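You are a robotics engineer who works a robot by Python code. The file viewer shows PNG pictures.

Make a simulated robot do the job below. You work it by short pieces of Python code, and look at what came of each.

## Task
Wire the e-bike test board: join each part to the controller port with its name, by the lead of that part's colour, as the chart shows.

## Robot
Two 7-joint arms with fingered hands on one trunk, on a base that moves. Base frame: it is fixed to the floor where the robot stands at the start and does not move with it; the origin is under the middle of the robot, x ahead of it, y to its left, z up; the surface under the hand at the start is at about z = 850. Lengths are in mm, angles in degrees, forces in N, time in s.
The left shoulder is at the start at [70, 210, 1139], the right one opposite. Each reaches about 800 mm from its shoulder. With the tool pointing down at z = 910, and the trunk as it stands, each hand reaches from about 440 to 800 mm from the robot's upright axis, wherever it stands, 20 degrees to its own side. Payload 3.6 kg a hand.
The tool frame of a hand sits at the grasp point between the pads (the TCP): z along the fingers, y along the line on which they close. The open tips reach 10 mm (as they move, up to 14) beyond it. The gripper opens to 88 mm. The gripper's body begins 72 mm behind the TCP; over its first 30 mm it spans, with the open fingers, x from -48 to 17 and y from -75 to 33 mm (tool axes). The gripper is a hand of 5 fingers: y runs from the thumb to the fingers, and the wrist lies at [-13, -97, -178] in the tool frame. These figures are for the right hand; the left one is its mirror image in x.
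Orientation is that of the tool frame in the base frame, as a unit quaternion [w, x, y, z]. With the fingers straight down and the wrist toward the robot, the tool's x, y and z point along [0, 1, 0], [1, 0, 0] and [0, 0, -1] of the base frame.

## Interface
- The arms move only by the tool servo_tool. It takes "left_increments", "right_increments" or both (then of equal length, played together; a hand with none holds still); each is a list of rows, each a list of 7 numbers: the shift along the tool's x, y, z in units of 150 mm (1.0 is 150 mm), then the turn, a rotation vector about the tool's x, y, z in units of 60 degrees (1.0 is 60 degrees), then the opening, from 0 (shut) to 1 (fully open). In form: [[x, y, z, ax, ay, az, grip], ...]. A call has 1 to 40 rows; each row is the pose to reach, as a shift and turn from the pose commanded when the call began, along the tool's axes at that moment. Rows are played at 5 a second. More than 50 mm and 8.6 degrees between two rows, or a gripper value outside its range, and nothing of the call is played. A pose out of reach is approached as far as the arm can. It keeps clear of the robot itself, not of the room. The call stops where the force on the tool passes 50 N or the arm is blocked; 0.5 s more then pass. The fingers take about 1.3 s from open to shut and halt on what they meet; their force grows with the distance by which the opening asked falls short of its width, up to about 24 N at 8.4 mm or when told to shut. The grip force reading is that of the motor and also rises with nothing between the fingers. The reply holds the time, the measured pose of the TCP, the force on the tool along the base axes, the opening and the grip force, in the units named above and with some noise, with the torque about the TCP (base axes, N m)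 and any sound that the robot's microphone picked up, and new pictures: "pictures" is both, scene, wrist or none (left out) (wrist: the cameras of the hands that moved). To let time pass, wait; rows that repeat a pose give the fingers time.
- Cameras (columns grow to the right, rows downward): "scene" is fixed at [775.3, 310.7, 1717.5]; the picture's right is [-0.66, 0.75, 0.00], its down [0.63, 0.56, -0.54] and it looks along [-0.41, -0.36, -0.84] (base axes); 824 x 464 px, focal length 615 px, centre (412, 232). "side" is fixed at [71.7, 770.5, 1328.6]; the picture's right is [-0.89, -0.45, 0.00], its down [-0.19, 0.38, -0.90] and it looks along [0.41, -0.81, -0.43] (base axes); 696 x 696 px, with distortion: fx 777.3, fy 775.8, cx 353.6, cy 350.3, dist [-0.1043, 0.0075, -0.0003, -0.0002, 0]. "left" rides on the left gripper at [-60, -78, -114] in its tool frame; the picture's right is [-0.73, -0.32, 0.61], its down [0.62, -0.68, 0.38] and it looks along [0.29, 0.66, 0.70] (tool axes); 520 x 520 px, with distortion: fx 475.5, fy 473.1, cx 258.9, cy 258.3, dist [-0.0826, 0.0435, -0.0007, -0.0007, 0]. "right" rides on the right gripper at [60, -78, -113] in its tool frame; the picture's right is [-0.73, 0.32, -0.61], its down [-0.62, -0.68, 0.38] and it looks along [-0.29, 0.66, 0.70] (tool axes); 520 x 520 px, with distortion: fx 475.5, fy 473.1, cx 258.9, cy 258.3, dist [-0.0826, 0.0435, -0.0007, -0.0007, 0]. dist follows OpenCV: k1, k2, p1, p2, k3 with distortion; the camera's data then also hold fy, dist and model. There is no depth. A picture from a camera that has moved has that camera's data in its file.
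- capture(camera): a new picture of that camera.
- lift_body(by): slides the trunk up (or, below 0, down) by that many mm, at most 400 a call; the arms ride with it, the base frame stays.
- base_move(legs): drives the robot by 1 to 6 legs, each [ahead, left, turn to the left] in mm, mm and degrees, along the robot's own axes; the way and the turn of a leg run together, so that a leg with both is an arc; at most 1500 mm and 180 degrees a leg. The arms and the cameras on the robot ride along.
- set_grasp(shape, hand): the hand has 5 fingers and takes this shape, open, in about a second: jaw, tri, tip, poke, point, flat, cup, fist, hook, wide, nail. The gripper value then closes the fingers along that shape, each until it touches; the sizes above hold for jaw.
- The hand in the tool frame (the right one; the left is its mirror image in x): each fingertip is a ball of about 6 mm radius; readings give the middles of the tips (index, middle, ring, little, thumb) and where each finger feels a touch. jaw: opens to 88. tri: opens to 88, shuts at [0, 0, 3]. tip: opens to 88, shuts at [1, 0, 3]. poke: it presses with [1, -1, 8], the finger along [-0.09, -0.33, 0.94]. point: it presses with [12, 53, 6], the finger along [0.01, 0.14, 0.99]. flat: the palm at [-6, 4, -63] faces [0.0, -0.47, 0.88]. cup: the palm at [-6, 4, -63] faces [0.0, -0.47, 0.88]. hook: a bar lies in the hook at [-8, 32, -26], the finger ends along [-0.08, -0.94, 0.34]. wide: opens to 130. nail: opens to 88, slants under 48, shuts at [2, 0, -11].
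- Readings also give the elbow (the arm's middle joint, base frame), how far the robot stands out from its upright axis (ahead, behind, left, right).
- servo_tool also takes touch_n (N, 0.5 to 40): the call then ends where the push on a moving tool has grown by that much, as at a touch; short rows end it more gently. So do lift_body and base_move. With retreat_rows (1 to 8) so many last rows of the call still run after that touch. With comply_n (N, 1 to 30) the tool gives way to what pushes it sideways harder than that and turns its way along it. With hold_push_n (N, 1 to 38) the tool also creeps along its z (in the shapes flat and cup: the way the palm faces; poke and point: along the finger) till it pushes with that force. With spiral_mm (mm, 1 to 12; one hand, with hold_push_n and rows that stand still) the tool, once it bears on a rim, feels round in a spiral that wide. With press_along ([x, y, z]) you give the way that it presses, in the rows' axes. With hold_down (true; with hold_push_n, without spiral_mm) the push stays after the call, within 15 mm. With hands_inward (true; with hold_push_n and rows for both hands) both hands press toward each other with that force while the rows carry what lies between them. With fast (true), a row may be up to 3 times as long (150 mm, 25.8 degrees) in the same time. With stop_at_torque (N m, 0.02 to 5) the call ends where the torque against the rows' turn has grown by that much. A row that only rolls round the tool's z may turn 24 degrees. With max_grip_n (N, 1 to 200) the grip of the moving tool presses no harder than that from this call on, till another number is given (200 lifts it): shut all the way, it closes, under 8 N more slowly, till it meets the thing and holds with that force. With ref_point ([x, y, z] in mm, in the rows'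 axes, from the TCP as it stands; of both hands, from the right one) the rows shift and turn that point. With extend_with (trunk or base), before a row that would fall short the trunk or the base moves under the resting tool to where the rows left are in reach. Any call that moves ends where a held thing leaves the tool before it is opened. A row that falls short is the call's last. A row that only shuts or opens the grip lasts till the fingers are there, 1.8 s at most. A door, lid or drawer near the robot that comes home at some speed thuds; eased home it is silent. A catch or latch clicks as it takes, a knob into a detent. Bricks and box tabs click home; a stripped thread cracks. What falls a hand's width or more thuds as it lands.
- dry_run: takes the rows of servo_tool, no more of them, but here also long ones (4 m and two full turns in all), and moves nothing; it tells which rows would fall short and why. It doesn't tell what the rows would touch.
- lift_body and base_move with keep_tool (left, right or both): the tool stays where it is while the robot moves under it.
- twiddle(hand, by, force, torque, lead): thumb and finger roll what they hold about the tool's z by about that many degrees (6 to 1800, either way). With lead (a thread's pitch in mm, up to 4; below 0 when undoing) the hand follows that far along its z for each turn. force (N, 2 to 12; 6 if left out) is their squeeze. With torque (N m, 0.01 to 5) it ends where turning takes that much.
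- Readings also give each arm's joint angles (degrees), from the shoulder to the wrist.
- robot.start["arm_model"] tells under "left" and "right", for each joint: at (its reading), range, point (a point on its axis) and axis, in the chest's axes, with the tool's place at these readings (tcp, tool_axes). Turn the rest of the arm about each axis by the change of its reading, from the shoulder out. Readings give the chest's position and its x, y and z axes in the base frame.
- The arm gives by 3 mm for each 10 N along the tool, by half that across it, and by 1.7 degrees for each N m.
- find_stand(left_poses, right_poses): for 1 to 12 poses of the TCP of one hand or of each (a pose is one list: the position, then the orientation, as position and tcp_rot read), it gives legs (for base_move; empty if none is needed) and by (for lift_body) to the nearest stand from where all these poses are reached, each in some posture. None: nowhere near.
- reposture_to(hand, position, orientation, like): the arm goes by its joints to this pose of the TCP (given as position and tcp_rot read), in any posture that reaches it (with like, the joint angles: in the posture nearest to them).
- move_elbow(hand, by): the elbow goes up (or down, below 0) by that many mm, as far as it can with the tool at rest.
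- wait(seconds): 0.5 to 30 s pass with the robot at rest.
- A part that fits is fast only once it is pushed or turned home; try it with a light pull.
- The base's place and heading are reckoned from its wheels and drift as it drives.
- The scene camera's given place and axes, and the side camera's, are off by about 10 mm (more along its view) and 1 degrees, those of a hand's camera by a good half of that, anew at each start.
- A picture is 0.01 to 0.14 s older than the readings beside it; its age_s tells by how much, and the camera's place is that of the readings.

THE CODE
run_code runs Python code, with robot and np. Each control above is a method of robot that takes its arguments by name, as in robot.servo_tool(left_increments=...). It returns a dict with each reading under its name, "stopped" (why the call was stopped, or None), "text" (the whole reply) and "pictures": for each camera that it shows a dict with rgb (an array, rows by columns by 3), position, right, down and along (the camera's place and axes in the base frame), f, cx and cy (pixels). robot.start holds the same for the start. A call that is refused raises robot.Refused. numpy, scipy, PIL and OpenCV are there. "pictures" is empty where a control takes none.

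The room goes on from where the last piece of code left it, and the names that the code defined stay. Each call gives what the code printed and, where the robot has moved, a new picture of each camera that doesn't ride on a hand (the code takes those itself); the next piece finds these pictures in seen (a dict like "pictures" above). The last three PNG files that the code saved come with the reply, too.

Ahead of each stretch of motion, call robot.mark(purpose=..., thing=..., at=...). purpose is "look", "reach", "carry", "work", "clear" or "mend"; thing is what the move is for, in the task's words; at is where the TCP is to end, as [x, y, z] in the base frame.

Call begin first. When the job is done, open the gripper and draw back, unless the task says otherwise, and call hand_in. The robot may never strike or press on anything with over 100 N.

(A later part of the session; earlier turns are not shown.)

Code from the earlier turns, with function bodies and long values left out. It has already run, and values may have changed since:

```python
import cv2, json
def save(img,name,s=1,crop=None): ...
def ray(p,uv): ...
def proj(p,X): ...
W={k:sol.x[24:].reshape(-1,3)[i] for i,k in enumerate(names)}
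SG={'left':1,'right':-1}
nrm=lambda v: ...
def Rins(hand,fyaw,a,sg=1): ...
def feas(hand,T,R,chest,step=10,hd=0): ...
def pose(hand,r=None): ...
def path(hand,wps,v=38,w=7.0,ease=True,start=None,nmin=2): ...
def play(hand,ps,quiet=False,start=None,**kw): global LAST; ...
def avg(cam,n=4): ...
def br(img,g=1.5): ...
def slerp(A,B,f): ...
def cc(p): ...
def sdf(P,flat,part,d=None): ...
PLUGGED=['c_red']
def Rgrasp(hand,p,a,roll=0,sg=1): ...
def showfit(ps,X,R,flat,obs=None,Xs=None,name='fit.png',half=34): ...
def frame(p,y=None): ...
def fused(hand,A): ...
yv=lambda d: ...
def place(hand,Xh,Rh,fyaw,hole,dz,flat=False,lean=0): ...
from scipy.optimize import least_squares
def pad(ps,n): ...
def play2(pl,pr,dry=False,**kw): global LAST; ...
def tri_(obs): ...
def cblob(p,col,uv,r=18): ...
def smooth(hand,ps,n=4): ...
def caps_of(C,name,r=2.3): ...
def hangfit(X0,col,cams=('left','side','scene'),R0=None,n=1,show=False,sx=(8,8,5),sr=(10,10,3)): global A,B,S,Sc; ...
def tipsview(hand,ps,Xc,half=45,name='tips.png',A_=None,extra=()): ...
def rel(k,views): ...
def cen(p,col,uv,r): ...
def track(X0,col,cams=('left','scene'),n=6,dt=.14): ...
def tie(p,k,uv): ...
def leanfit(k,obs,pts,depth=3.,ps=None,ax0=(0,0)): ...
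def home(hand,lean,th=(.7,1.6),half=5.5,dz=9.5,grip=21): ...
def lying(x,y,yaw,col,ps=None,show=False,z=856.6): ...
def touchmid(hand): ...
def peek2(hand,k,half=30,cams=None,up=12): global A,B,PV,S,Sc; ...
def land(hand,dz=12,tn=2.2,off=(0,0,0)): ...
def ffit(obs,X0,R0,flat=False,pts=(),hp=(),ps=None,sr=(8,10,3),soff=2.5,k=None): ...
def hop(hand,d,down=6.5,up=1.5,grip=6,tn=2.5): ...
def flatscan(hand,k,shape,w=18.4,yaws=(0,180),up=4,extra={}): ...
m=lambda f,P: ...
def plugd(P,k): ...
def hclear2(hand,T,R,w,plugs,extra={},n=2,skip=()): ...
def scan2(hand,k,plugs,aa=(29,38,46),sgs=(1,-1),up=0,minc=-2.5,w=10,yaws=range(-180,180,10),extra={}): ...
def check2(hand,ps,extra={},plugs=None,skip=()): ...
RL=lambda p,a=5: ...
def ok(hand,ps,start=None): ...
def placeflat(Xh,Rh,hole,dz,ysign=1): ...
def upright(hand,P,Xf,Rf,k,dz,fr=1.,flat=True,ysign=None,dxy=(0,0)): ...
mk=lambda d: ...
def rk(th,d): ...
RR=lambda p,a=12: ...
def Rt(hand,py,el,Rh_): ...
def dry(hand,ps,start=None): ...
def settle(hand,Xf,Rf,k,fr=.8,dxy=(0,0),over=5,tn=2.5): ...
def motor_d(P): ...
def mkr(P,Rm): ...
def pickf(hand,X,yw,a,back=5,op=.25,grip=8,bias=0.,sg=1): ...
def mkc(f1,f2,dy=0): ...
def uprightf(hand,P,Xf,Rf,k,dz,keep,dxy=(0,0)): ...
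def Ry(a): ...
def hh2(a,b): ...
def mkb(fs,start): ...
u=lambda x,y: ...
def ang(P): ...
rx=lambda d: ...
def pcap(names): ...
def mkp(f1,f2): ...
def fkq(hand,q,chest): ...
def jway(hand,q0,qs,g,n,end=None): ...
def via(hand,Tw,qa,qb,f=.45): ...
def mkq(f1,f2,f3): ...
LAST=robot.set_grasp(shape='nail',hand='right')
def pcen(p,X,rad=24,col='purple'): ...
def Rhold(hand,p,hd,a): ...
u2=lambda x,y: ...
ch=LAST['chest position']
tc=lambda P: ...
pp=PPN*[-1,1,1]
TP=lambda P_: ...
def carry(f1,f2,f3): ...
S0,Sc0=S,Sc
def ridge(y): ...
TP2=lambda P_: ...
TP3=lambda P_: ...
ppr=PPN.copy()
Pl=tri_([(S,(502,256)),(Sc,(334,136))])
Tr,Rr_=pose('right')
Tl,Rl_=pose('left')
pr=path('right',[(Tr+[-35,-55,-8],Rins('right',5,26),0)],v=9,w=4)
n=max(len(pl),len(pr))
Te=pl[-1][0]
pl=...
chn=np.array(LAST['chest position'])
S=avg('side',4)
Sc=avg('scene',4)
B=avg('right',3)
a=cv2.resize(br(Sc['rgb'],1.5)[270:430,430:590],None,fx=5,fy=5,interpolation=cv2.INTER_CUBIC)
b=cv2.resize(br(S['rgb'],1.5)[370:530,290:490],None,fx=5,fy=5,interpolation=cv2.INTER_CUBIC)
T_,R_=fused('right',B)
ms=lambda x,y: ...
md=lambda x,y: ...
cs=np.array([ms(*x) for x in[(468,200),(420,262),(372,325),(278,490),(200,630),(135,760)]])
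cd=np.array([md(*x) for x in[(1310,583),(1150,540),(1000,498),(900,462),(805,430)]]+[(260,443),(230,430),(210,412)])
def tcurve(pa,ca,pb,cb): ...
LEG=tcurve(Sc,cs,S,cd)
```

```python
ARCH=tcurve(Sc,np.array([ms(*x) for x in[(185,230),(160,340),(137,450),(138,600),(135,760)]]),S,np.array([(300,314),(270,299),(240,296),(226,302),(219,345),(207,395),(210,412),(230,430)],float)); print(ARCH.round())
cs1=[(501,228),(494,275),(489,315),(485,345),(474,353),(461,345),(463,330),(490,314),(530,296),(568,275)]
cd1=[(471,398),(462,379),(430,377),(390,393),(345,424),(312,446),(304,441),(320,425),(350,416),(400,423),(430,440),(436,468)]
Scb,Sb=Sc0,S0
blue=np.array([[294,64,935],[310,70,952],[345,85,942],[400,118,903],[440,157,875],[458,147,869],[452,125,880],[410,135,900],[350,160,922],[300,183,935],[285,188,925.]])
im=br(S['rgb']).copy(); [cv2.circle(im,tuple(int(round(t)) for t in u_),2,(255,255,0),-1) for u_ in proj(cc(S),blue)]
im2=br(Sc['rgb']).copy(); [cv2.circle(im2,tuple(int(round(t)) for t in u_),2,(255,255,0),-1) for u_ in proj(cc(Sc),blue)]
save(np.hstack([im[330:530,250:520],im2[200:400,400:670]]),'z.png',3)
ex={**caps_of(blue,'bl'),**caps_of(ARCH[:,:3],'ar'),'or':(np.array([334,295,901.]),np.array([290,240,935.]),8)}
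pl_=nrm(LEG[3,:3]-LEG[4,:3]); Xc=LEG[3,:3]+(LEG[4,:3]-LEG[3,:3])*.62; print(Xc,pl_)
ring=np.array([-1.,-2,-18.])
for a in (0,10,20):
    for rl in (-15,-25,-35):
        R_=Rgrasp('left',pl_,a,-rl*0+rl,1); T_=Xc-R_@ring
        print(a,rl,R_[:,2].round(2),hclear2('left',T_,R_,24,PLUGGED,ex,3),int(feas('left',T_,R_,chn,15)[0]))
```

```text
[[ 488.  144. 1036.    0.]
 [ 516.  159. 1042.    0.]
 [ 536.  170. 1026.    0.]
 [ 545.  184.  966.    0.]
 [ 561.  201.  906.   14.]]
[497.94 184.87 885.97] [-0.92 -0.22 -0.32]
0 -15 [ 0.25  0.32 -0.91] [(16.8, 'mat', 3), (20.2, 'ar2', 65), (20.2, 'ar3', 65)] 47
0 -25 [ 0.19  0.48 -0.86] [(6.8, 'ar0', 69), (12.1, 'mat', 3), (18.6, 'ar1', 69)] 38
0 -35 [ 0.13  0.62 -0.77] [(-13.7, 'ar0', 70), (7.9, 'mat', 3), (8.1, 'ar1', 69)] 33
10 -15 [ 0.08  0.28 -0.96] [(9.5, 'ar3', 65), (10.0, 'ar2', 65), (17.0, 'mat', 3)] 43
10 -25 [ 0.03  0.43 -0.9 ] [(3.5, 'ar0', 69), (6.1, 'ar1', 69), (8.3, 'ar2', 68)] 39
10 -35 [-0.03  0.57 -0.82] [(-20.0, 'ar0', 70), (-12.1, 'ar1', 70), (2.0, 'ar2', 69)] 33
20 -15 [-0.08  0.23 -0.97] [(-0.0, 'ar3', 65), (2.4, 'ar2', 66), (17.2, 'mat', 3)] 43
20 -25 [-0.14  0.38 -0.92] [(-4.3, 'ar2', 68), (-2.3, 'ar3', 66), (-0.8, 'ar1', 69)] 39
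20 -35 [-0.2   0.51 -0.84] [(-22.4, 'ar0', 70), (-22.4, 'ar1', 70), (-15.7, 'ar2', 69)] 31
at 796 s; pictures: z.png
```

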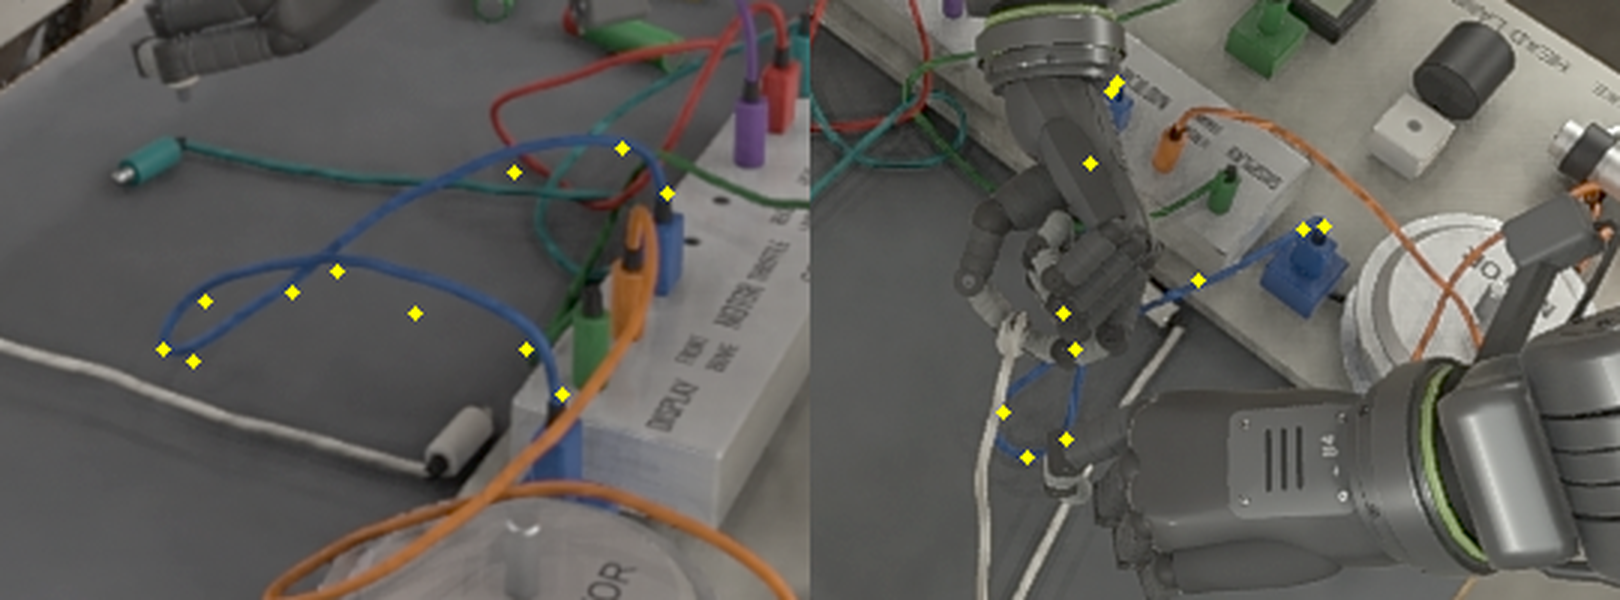

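```python
blue[[2,3,7,8,9],2]+=[12,14,10,18,10]; blue[4,2]+=5; blue[6,2]+=5
ex={**caps_of(blue,'bl'),**caps_of(ARCH[:,:3],'ar'),'or':(np.array([334,295,901.]),np.array([290,240,935.]),8)}
PR=pose('right')
for a in (0,10,20):
    for rl in (10,20,30):
        R_=Rgrasp('left',pl_,a,rl,1); T_=Xc-R_@ring
        print(a,rl,R_[:,2].round(2),hclear2('left',T_,R_,24,PLUGGED,ex,2),int(feas('left',T_,R_,chn,15)[0]),round(hh2((T_,R_),PR)))
for yw in (200,215):
  for a in (0,10):
    for rl in (10,20):
        R_=Rgrasp('left',yv(yw),a,rl,1); T_=np.array([398,193,873.])-R_@ring
        print('short',yw,a,rl,hclear2('left',T_,R_,8,PLUGGED,ex,3),int(feas('left',T_,R_,chn,15)[0]),round(hh2((T_,R_),PR)))
```

```text
0 10 [ 0.35 -0.1  -0.93] [(17.7, 'ar3', 48), (19.7, 'ar2', 48)] 54 39
0 20 [ 0.38 -0.26 -0.89] [(17.7, 'ar3', 49), (17.9, 'mat', 15)] 49 46
0 30 [ 0.39 -0.42 -0.82] [(12.8, 'mat', 15), (17.9, 'ar3', 50)] 33 49
10 10 [ 0.19 -0.13 -0.97] [(10.4, 'ar3', 64), (14.9, 'ar2', 64)] 50 42
10 20 [ 0.21 -0.3  -0.93] [(10.0, 'ar3', 48), (16.2, 'ar2', 48)] 39 48
10 30 [ 0.22 -0.45 -0.86] [(11.9, 'ar3', 48), (12.7, 'mat', 15)] 23 50
20 10 [ 0.01 -0.16 -0.99] [(2.7, 'ar3', 64), (13.8, 'ar2', 64)] 39 47
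20 20 [ 0.04 -0.32 -0.95] [(3.8, 'ar3', 48), (15.8, 'ar2', 64)] 28 51
20 30 [ 0.05 -0.47 -0.88] [(4.1, 'ar3', 48), (12.6, 'mat', 15)] -99 52
short 200 0 10 [(8.6, 'mat', 12), (17.3, 'bl3', 39), (17.3, 'bl4', 39)] 54 59
short 200 0 20 [(6.0, 'mat', 15), (10.2, 'or', 75), (14.1, 'shaft', 75)] 49 63
short 200 10 10 [(8.8, 'mat', 12), (16.0, 'bl3', 39), (16.0, 'bl4', 39)] 49 63
short 200 10 20 [(5.9, 'mat', 15), (18.0, 'bl3', 39), (18.0, 'bl4', 39)] 41 67
short 215 0 10 [(7.7, 'or', 75), (8.6, 'mat', 12), (19.8, 'bl3', 27)] 54 64
short 215 0 20 [(-2.5, 'or', 74), (2.6, 'shaft', 75), (6.0, 'mat', 15)] 49 66
short 215 10 10 [(8.8, 'mat', 12), (19.4, 'bl3', 27), (19.4, 'bl4', 27)] 52 63
short 215 10 20 [(5.9, 'mat', 15), (8.6, 'or', 75), (14.0, 'shaft', 75)] 46 67
at 796 s; pictures: none, as the robot has not moved
```

```python
Rk=Rgrasp('left',pl_,2,12,1); Tk=Xc-Rk@ring
st=pose('left')
ps=path('left',[(np.array([495,245,1010.]),slerp(st[1],Rk,.6),.4),(Tk-Rk[:,2]*50+[0,8,0],Rk,.3),(Tk,Rk,.3)],v=17,w=5,start=st)
check2('left',ps,extra=ex); print([round(hh2(p_[:2],PR)) for p_ in ps])
if ok('left',ps,st) and min(hh2(p_[:2],PR) for p_ in ps)>15:
    robot.mark(purpose='mend',thing='second white plug, stuck at the board edge',at=list(Tk))
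    play('left',ps,start=st)
    A=avg('left',2); S=avg('side',3); mp=tipsview('left',[A,S],Xc,half=45,A_=A,extra=[Xc])
```

```text
left 15 margin [40, 42, 45, 47, 50, 51, 51, 52, 52, 52, 53, 54, 54, 54, 54]
  clear [((15.7, 'ar3', 48), 13), ((15.8, 'ar3', 49), 12), ((16.0, 'ar3', 48), 14), ((16.1, 'ar3', 51), 11)]
[90, 80, 72, 65, 58, 50, 40, 30, 21, 13, 10, 19, 30, 37, 40]
every row is in reach
at 796 s; pictures: scene, side
```

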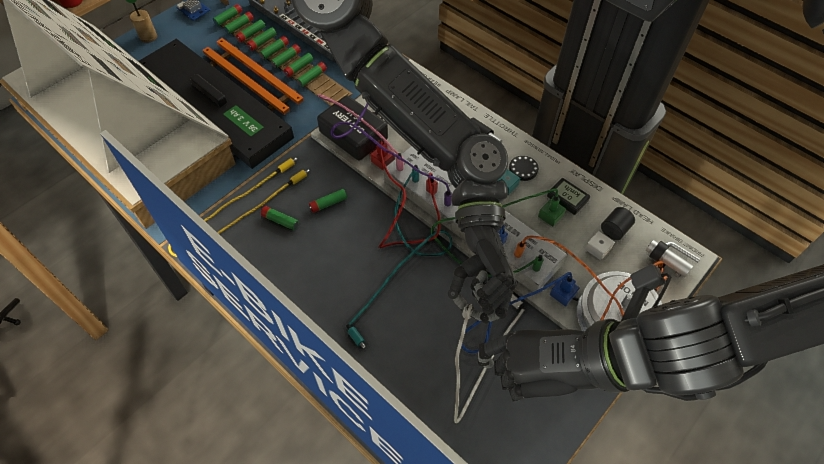

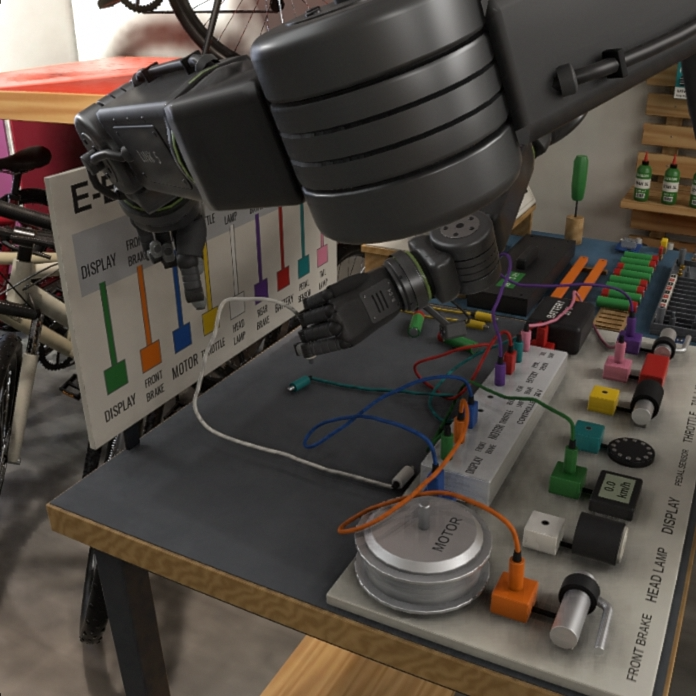

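```python
ps=path('left',[(np.array([498,255,990.]),slerp(st[1],Rk,.65),.4),(Tk-Rk[:,2]*42+[4,26,0],Rk,.3),(Tk-Rk[:,2]*20+[2,3,0],Rk,.3),(Tk,Rk,.3)],v=17,w=5,start=st)
check2('left',ps,extra={**ex,**caps_of(LEG[:5,:3],'leg')}); hh=[round(hh2(p_[:2],PR)) for p_ in ps]; print(hh)
if ok('left',ps,st) and min(hh)>15:
    robot.mark(purpose='mend',thing='second white plug, stuck at the board edge',at=list(Tk))
    play('left',ps,start=st)
    A=avg('left',2); S=avg('side',3); mp=tipsview('left',[A,S],Xc,half=45,A_=A,extra=[Xc])
```

```text
left 16 margin [40, 42, 44, 47, 50, 52, 53, 54, 54, 54, 54, 53, 52, 54, 54, 54]
  clear [((-1.7, 'leg3', 31), 15), ((2.8, 'leg3', 31), 14), ((11.5, 'leg3', 0), 13), ((13.1, 'ar3', 51), 12)]
[91, 84, 78, 73, 70, 68, 60, 50, 42, 35, 30, 27, 27, 32, 37, 40]
every row is in reach
t 799.6 left pos [506.9, 180.7, 867.6] F [-0.4, 0.1, -0.7] M [-0.01, 0.04, 0.01] w 26.6 gf 0.0 q [29.7, 40.1, -60.1, 68.9, 112.9, -32.5, -103.1] chest 1381.9 stopped None
   > right_touch: [[2.3, 4.5, -10.3], -, -, -, [1.9, -8.0, -10.8]]
   > left joints allow a turn about the tool's z of: [140.0, -90.0]
at 800 s; pictures: scene, side, tips.png
```

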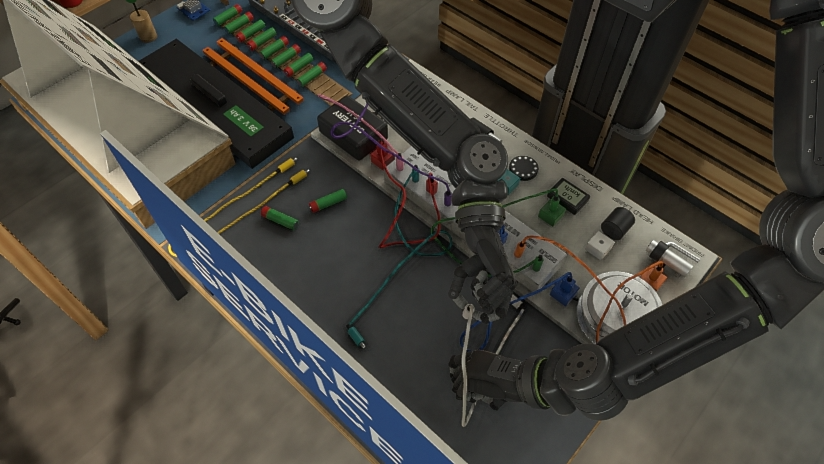

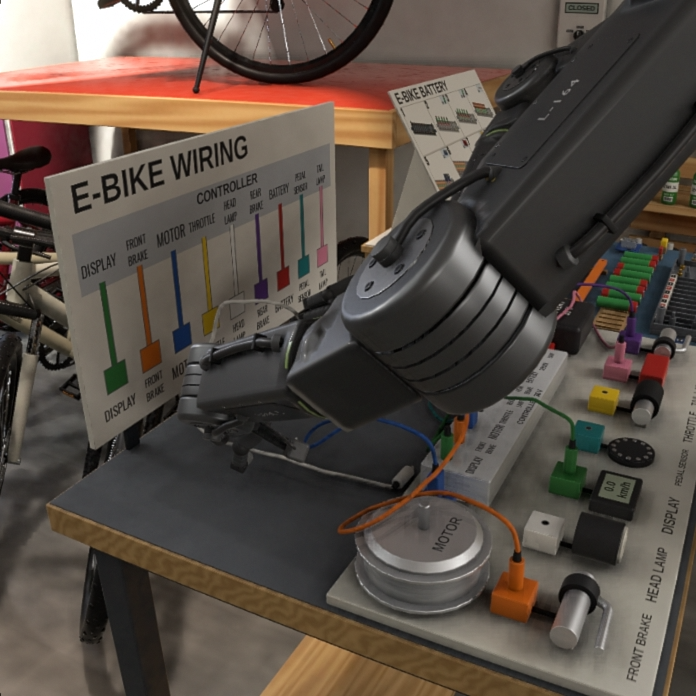

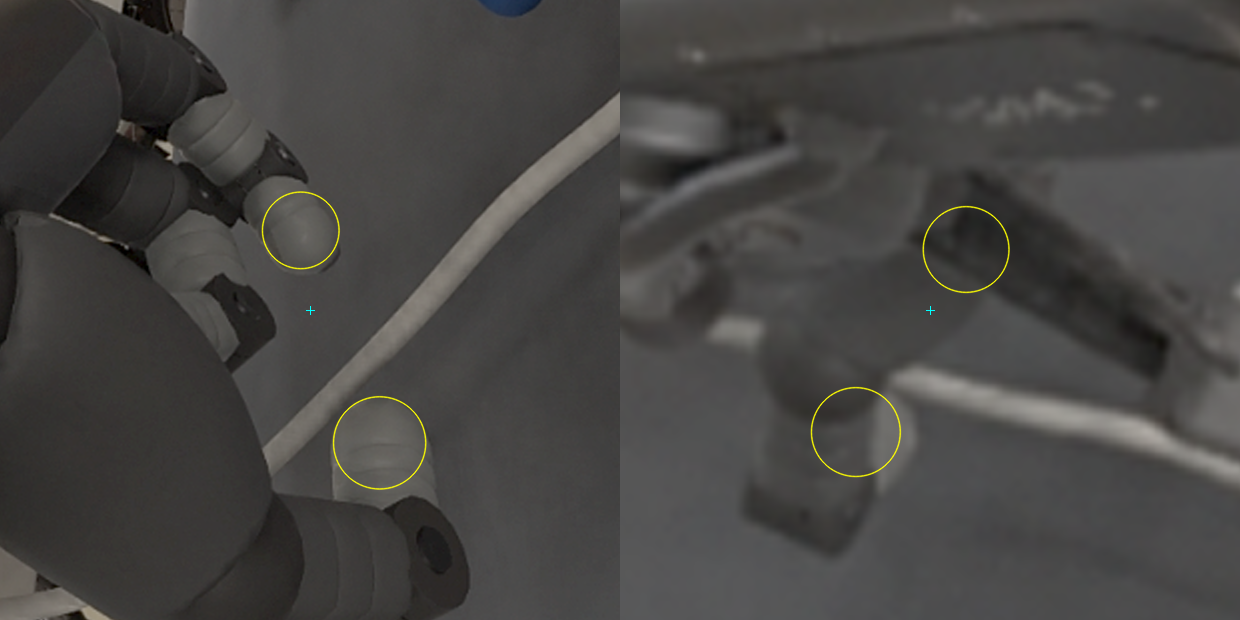

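```python
T_,R_=pose('left'); o=R_[:,2]*9-R_[:,1]*7
play('left',[(T_+o*.6,R_,.3),(T_+o,R_,.2),(T_+o,R_,0),(T_+o,R_,0)],max_grip_n=8)
A=avg('left',2); S=avg('side',3); T_,R_=pose('left'); mp=tipsview('left',[A,S],T_+R_@ring,half=45,A_=A); print(LAST['left_fingertips'])
```

```text
t 802.4 left pos [507.2, 186.6, 859.7] F [-0.6, -0.7, -0.2] M [0.01, -0.02, 0.01] w 0.1 gf 6.1 q [28.9, 38.4, -58.4, 65.2, 114.3, -34.0, -106.9] chest 1381.9 stopped None
   > left_mean force: [0.11, 0.22, 0.14]
   > right_mean force: [0.05, 0.24, -0.28]
   > right_touch: [[2.5, 5.1, -10.1], -, -, -, [1.6, -8.0, -11.6]]
   > left joints allow a turn about the tool's z of: [140.0, -100.0]
[[-2.6, 3.9, -9.5], [7.4, -3.4, -38.7], [20.1, -4.5, -47.3], [30.0, -6.8, -52.1], [-0.3, -3.6, -10.5]]
at 803 s; pictures: scene, side, tips.png
```

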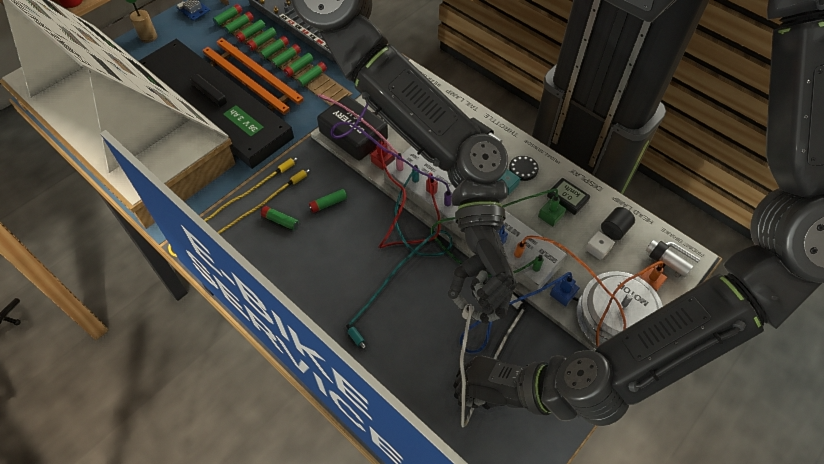

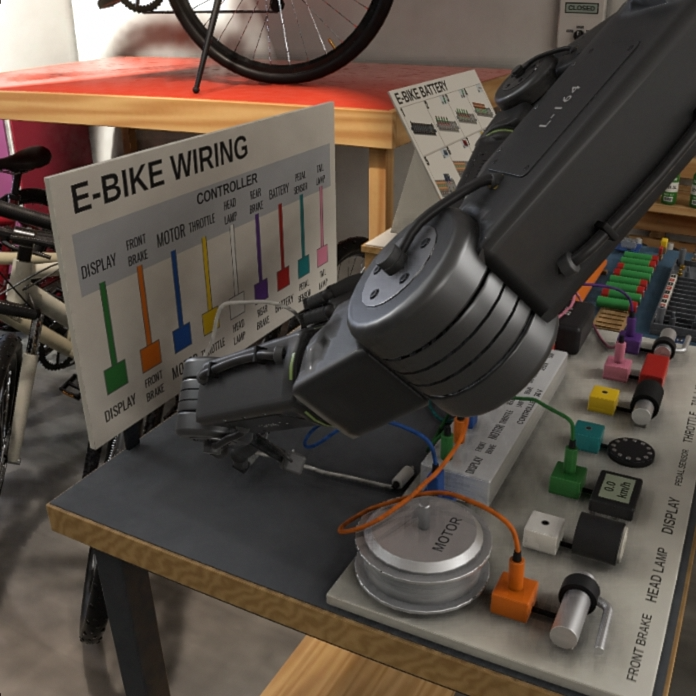

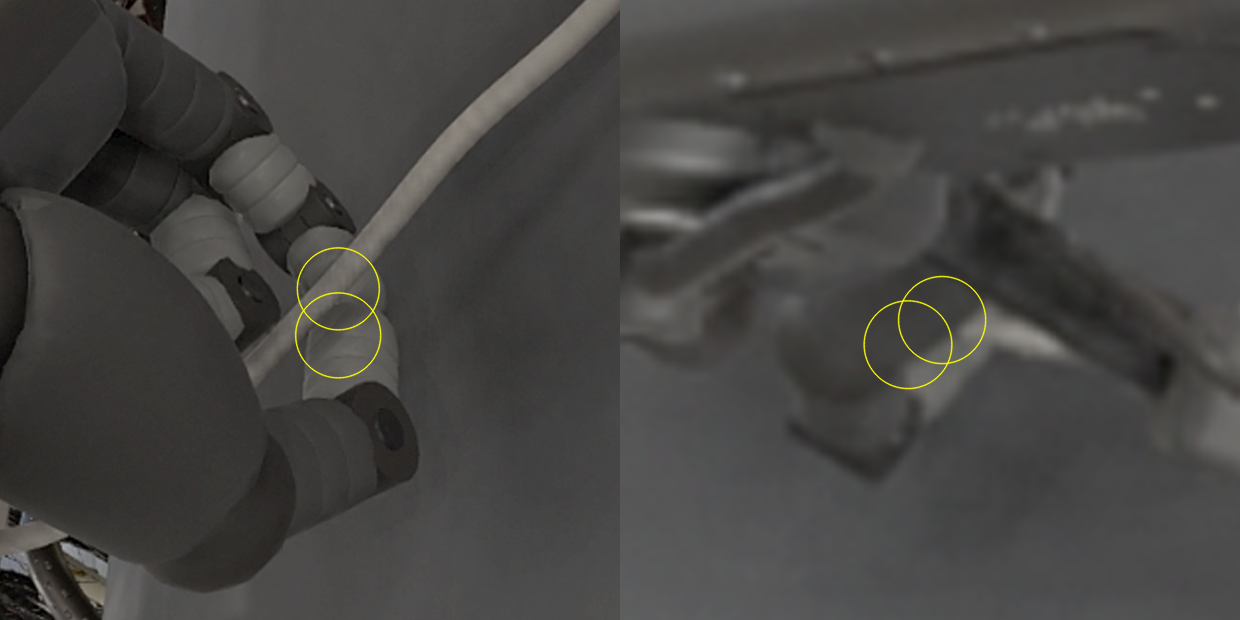

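```python
B=avg('right',3); S=avg('side',4); Sc=avg('scene',4); T_,R_=fused('right',B)
mp=tipsview('right',[B,S,Sc],T_+R_@[5.5,-2,-9.5],half=32,A_=B); print(LAST['right_fingertips'])
```

```text
[[3.4, 8.6, -10.6], [-6.7, -2.4, -48.6], [-21.3, -3.0, -55.5], [-30.9, -5.4, -60.1], [2.1, -12.4, -12.5]]
at 804 s; pictures: tips.png
```

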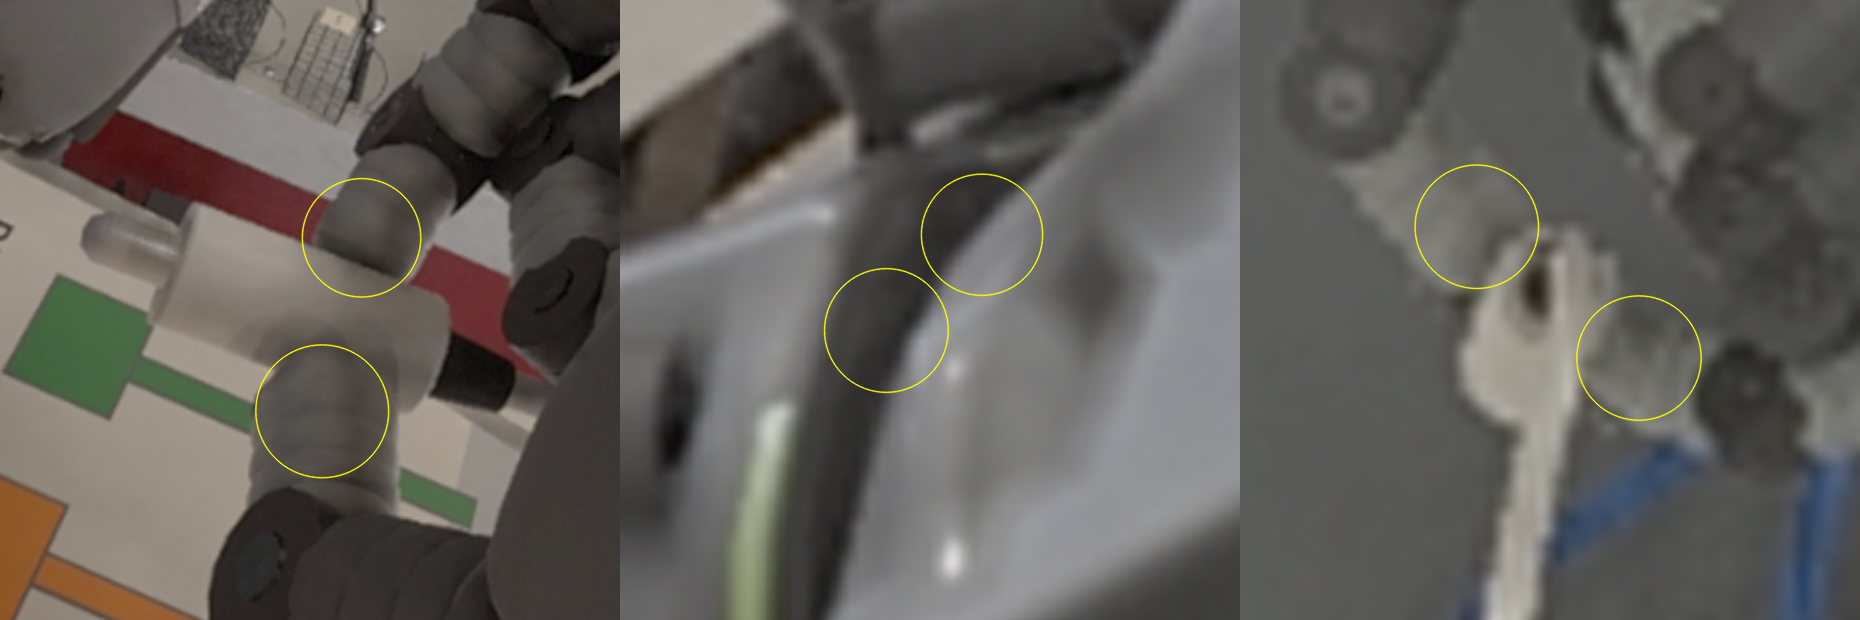

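```python
X0=T_+R_@[7,-1.8,-9.3]; R0=frame(R_@np.array([np.cos(.31),0,np.sin(.31)]),R_[:,1])
obs=[(B,'b',[mp[0](*x) for x in[(200,205),(260,224),(310,242),(425,289),(153,320),(200,340),(255,360),(449,325),(440,375),(165,258)]]),
     (B,'p',[mp[0](*x) for x in[(120,212),(170,222),(115,268),(150,282),(82,238)]]),
     (Sc,'b',[mp[2](*x) for x in[(1460,365),(1490,418),(1478,305)]])]
Xf,Rf,off=ffit(obs,X0,R0,False,ps=[B,Sc],sr=(6,10,3),soff=1.)
Xh=R_.T@(Xf-T_); Rh=R_.T@Rf; print(Xh.round(1),Rh[:,2].round(2),np.degrees(np.arcsin(Rh[2,2])))
for hd in (-20,-25,-30,-35):
    for ln in (0,5,10):
        Tn,Rn=place('right',Xh,Rh,hd,W['c_white'],-9.5,lean=ln); Tu=Tn+[0,0,33]
        print(hd,ln,round(np.degrees(np.arcsin(-Rn[2,2]))),hclear2('right',Tn,Rn,9,PLUGGED,{},3,('ctl',)),round(feas('right',Tn,Rn,ch,15)[0]),dry('right',path('right',[(Tu+[60,50,30],slerp(R_,Rn,.6),0),(Tu,Rn,0),(Tn,Rn,0)],v=25,w=6))[:150])
```

```text
ffit [ 3.4  0.6  0.8  8.2  1.2  0.   0.3 -0.8 -0. ] res [-1.1  0.6  1.3  0.1  0.2  0.4  0.3 -1.4  0.4  0.  -1.5  2.9 -0.4 -0.  -0.2  0.   0.1  0.4] axis [-0.15 -0.16 -0.98]
[ 4.8 -1.5 -6.6] [ 0.95 -0.14  0.28] 16.361273474839813
-20 0 16 [(0.8, 'board', 79), (4.0, 'p_teal', 74), (10.1, 'in_c_purple', 15)] 4 every row is in reach
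-20 5 21 [(7.7, 'in_c_purple', 15), (9.1, 'p_teal', 74), (13.7, 'board', 79)] 16 every row is in reach
-20 10 26 [(5.3, 'in_c_purple', 15), (13.6, 'p_teal', 75), (15.4, 'thr', 79)] 28 every row is in reach
-25 0 16 [(0.8, 'board', 79), (3.8, 'p_teal', 74), (10.8, 'mat', 79)] 4 every row is in reach
-25 5 21 [(8.7, 'p_teal', 75), (10.1, 'in_c_purple', 14), (13.7, 'board', 79)] 16 every row is in reach
-25 10 26 [(7.9, 'in_c_purple', 14), (12.4, 'p_teal', 75), (21.3, 'in_c_blue', 10)] 23 every row is in reach
-30 0 16 [(0.8, 'board', 79), (3.9, 'p_teal', 74), (10.8, 'mat', 79)] 4 every row is in reach
-30 5 21 [(9.0, 'p_teal', 74), (12.3, 'in_c_purple', 14), (13.7, 'board', 79)] 13 every row is in reach
-30 10 26 [(10.0, 'in_c_purple', 14), (12.8, 'p_teal', 75), (18.3, 'in_c_blue', 10)] 17 every row is in reach
-35 0 16 [(0.8, 'board', 79), (3.2, 'p_teal', 74), (10.8, 'mat', 79)] 4 every row is in reach
-35 5 21 [(8.5, 'p_teal', 74), (13.7, 'board', 79), (14.4, 'in_c_blue', 10)] 7 every row is in reach
-35 10 26 [(12.1, 'in_c_purple', 14), (12.3, 'p_teal', 75), (15.7, 'in_c_blue', 10)] 10 every row is in reach
at 804 s; pictures: scene, side, fit.png
```

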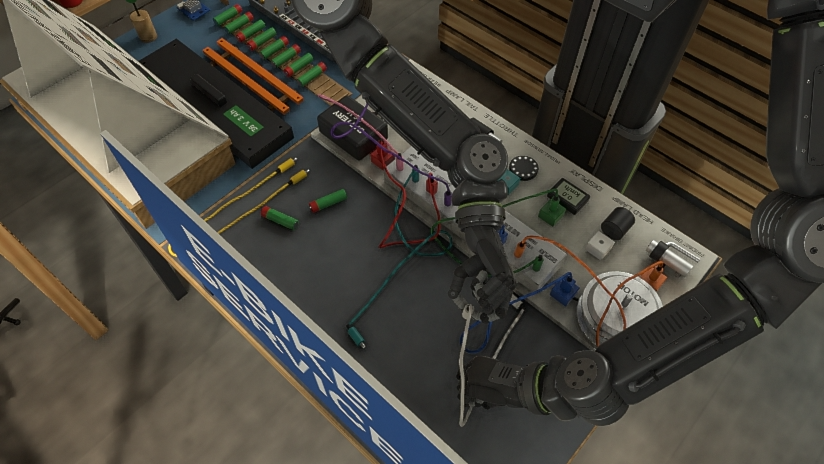

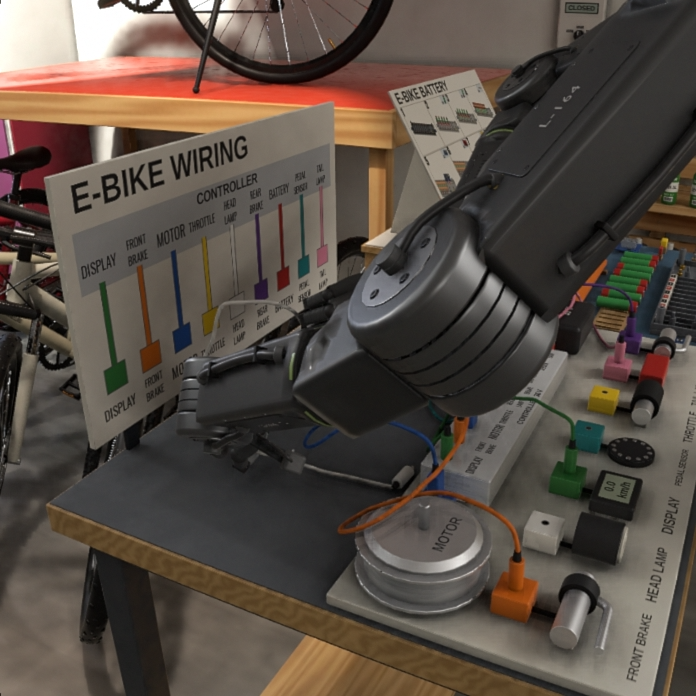

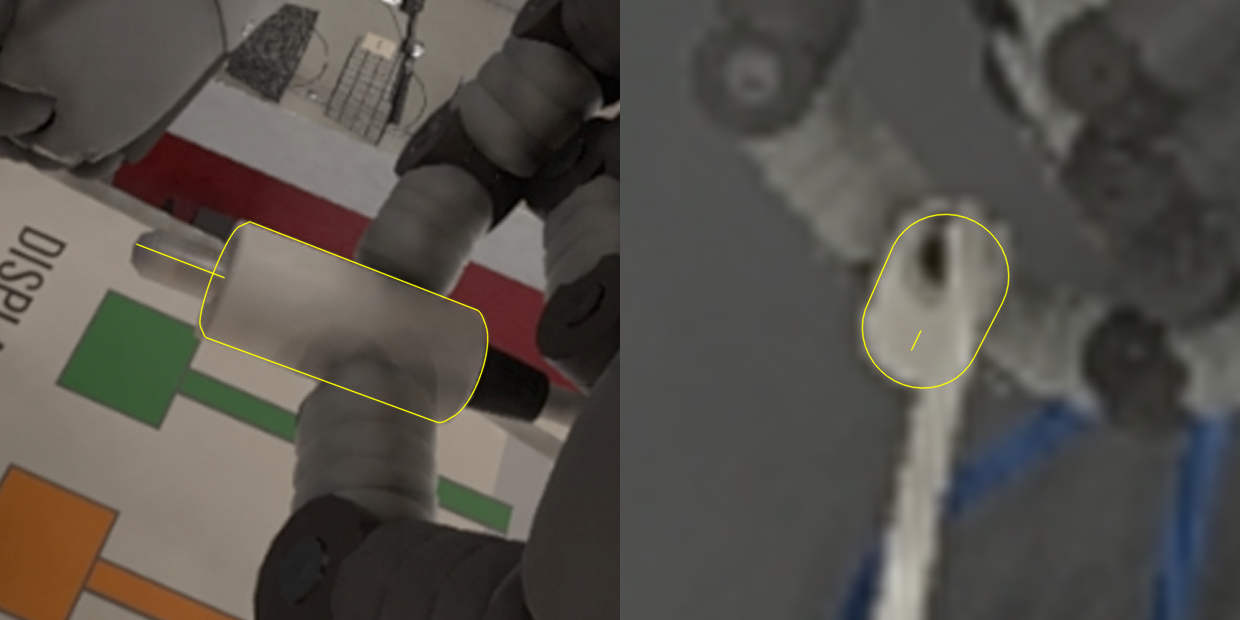

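```python
Xh=np.array([6.3,-2.6,-9.6]); Rh=frame(nrm(np.array([.95,-.10,.28])),np.array([0,1.,0]))
Tn,Rn=place('right',Xh,Rh,-25,W['c_white'],21,lean=8)
R0_=pose('right')[1]; Tr0=pose('right')[0]
pr=[(Tr0,R0_,0)]*3+path('right',[(np.array([415,55,1012.]),slerp(R0_,Rn,.35),0),(np.array([335,-3,1000.]),slerp(R0_,Rn,.8),0),(Tn+[3,0,20],Rn,0),(Tn,Rn,0)],v=17,w=4)
Rs=Rgrasp('left',yv(207),8,10,1); Tl0,Rl0=pose('left')
pl=path('left',[(np.array([478,226,876.])-slerp(Rl0,Rs,.4)@ring,slerp(Rl0,Rs,.4),0),(np.array([403,199,872.])-Rs@ring,Rs,0)],v=11,w=4)
ex={**caps_of(blue,'bl'),'or':(np.array([334,295,901.]),np.array([290,240,935.]),8),'pl1':(W['c_purple']+[0,0,65],Pl,5)}
check2('right',pr,extra=ex); check2('left',pl,extra=ex); n=max(len(pl),len(pr)); print([round(hh2(a_[:2],b_[:2])) for a_,b_ in zip(pad(pl,n),pad(pr,n))])
if ok('right',pr) and ok('left',pl):
    robot.mark(purpose='carry',thing='white lead plug to the head lamp port',at=list(Tn))
    play2(pl,pr); print(LAST['right_fingertips'])
    A=avg('left',2); mp=peek2('right','c_white',half=36,up=28); save(br(A['rgb']),'a.png',1.3)
```

```text
right 20 margin [37, 37, 37, 38, 39, 40, 39, 36, 33, 31, 29, 28, 27, 26, 26, 27, 28, 23, 22, 22]
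  clear [((4.3, 'pl1', 15), 17), ((7.8, 'pl1', 15), 18), ((10.5, 'pl1', 15), 16), ((11.5, 'pl1', 15), 19)]
left 13 margin [52, 54, 53, 52, 51, 52, 53, 54, 54, 54, 53, 52, 52]
  clear [((7.6, 'mat', 12), 12), ((7.7, 'mat', 12), 11), ((8.1, 'mat', 12), 10), ((8.6, 'mat', 12), 9)]
[54, 58, 62, 71, 84, 94, 103, 113, 123, 130, 135, 141, 149, 160, 170, 174, 175, 175, 174, 174]
every row is in reach
every row is in reach
t 808.7 left pos [405.9, 193.3, 853.5] F [-0.1, -0.3, 0.8] M [-0.01, 0.01, 0.02] w 0.1 gf 8.1 q [24.8, 49.3, -66.3, 79.1, 117.0, -31.7, -78.1] chest 1381.9 stopped None
   > right_touch: [[2.9, 5.1, -10.0], -, -, -, [2.5, -7.9, -11.9]]
   > left joints allow a turn about the tool's z of: [130.0, -20.0]
   > right joints allow a turn about the tool's z of: [70.0, -20.0]
t 808.7 right pos [308.1, -12.6, 942.5] F [0.6, 0.2, -1.0] M [0.02, 0.01, -0.01] w 7.1 gf 5.6 q [6.7, 25.6, -89.0, 105.8, 110.6, 72.3, -154.7] chest 1381.9 stopped None
   > right_touch: [[2.9, 5.1, -10.0], -, -, -, [2.5, -7.9, -11.9]]
   > left joints allow a turn about the tool's z of: [130.0, -20.0]
   > right joints allow a turn about the tool's z of: [70.0, -20.0]
[[3.4, 8.6, -10.6], [-6.7, -2.4, -48.6], [-21.3, -3.0, -55.5], [-30.9, -5.4, -60.1], [2.1, -12.6, -11.5]]
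right c_white [ 73. 227.] side c_red [1097.  270.] side c_purple [1008.  394.] side c_white [912. 527.] scene c_purple [1293.  276.] scene c_white [1531.  450.]
at 809 s; pictures: scene, side, peek.png, a.png
```

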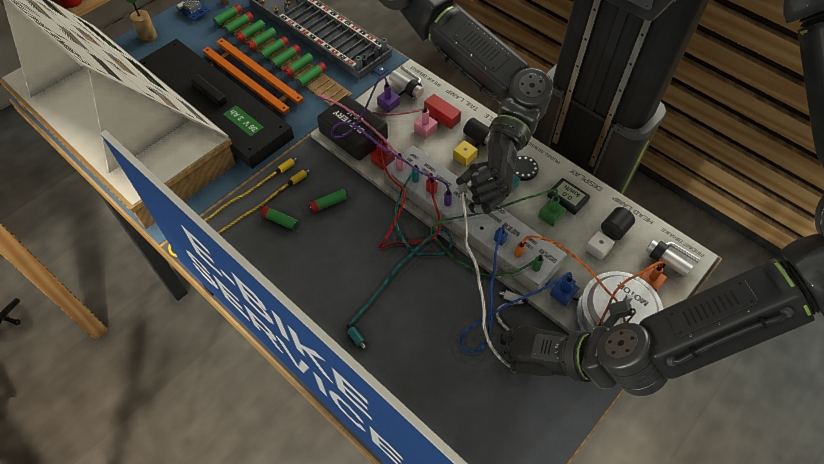

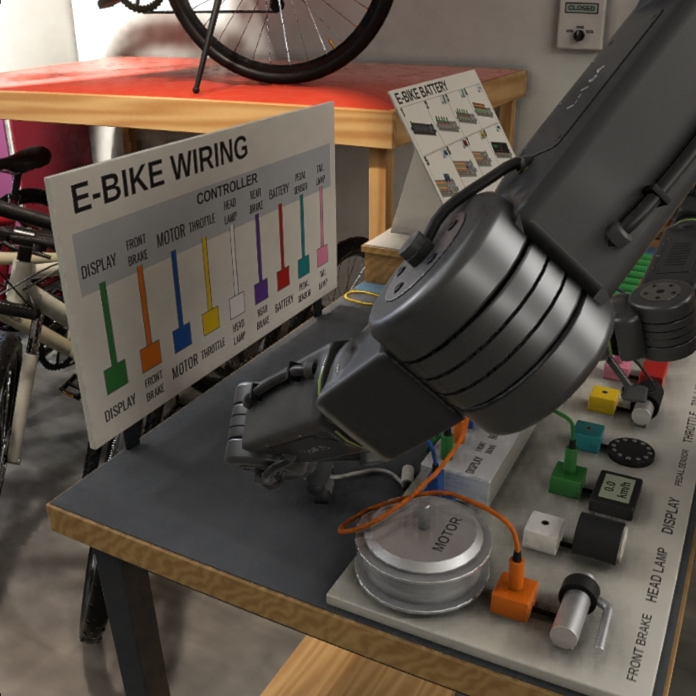

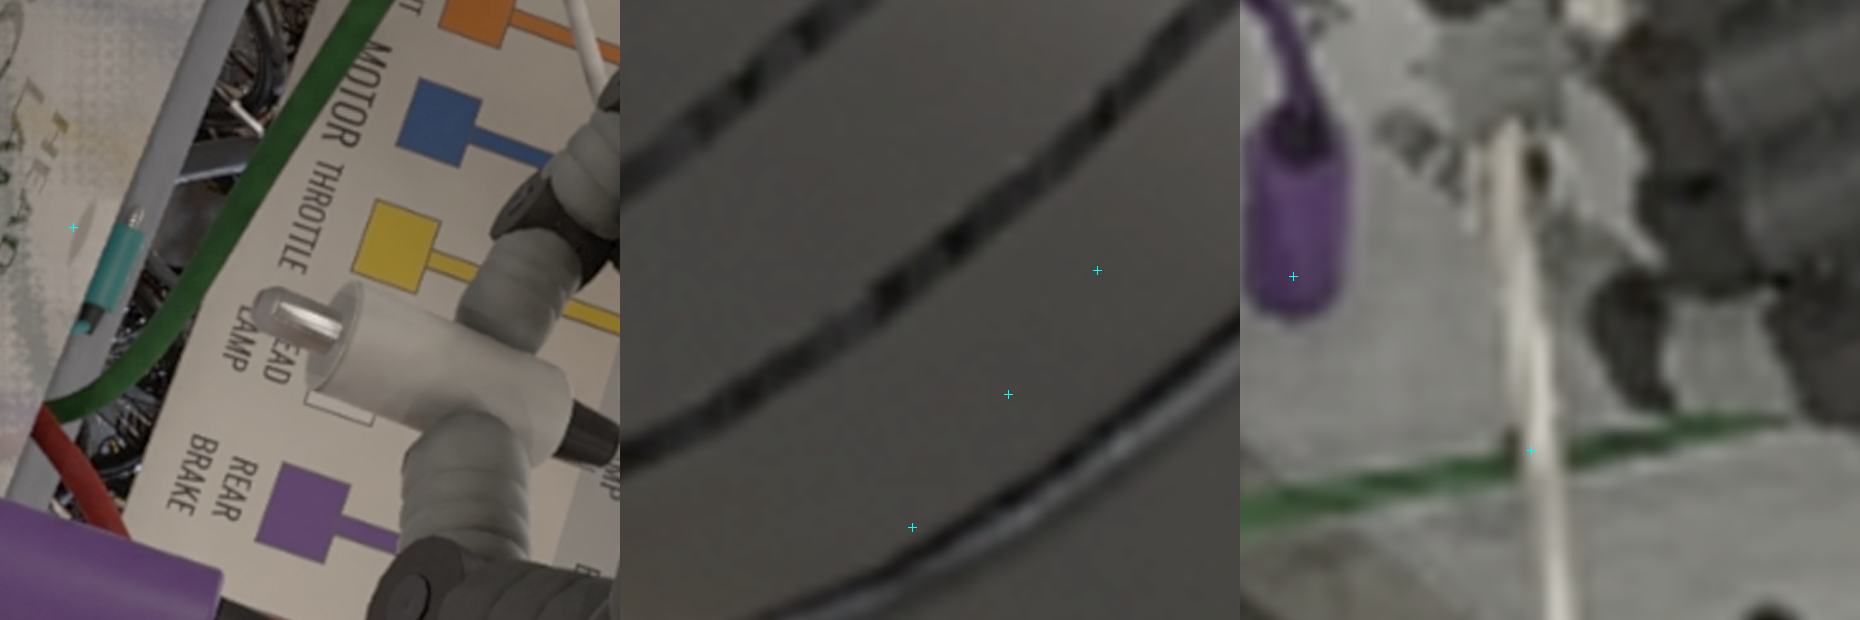

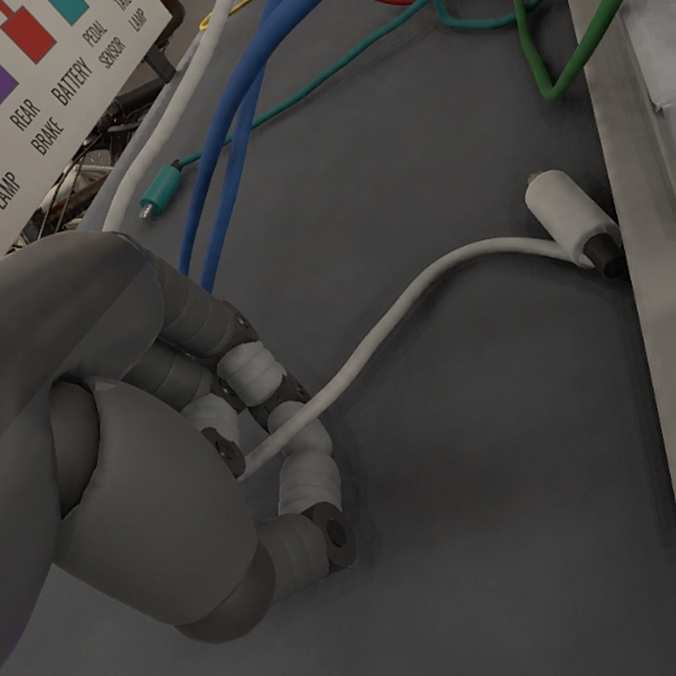

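```python
def pfit(hand,P,bpx,ppx,fpx=(),a0=15,pc=None,s0=4.):
    """plug in the tool frame, its axis through the pinch; bpx/ppx: outline of body/pin, fpx: rim of the front face"""
    T,R=fused(hand,P); q=cc(P); sx=-SG[hand]; tp=np.array(LAST[hand+'_fingertips'])[[0,4]]; pc=tp.mean(0)+[0,.4,0] if pc is None else np.array(pc,float)
    def rays(px):
        out=[]
        for uv in px:
            o,d=ray(q,uv); o=R.T@(o-T); d=R.T@d; t=(pc-o)@d; out.append(o+np.outer(t+np.linspace(-35,35,351),d))
        return np.array(out)
    Pb,Pp=rays(bpx),rays(ppx); Pf=rays(fpx) if len(fpx) else None
    def mk(x):
        p=nrm([sx*np.cos(np.radians(x[0])),np.tan(np.radians(x[1])),np.sin(np.radians(x[0]))]); return pc+[0,x[3],x[4]]+x[2]*p,frame(p,np.array([0,1.,0]))
    def res(x):
        X,Rr=mk(x); k=1+x[5]/100; e=[sdf((Pb-X)@Rr/k,False,'b').min(1)/.2,sdf((Pp-X)@Rr/k,False,'p').min(1)/.35]
        if Pf is not None:
            Q=(Pf-X)@Rr/k; e.append(np.hypot(np.hypot(Q[...,0],Q[...,1])-6.3,Q[...,2]-14.3).min(1)/.25)
        return np.r_[np.concatenate(e),(x[0]-a0)/25,x[1]/10,(x[2]-s0)/6,x[3]/.8,x[4]/.8,x[5]/4]
    s=least_squares(res,np.array([a0,-1.,s0,.01,.01,-.5]),loss='soft_l1',diff_step=None,x_scale=[3,3,1,.5,.5,1]); X,Rr=mk(s.x)
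    print('pfit a,tilt,s,dy,dz,scale',s.x.round(1),'rms',np.sqrt(np.mean(s.fun[:-6]**2)).round(1),'axis w',(R@Rr[:,2]).round(2))
    return X,Rr
m0=mp[0]
Xh,Rh=pfit('right',B,[m0(*x) for x in[(365,283),(410,303),(455,323),(540,353),(320,388),(365,408),(410,428),(533,467),(571,390),(566,430),(307,360)]],
   [m0(*x) for x in[(280,287),(330,302),(270,332),(320,350),(251,308)]],[m0(*x) for x in[(362,310),(352,345),(335,372)]],a0=8)
T_,R_=fused('right',B); Xf=T_+R_@Xh; Rf=R_@Rh
showfit([B,Sc],Xf,Rf,False,half=40); print('tip-hole',(Xf+24*Rf[:,2]-W['c_white']).round(1))
```

```text
pfit a,tilt,s,dy,dz,scale [  6.4 -11.9   4.   -1.2   0.4  -2.6] rms 1.0 axis w [-0.32  0.04 -0.95]
tip-hole [-7.2 -1.3 21.8]
at 809 s; pictures: fit.png
```

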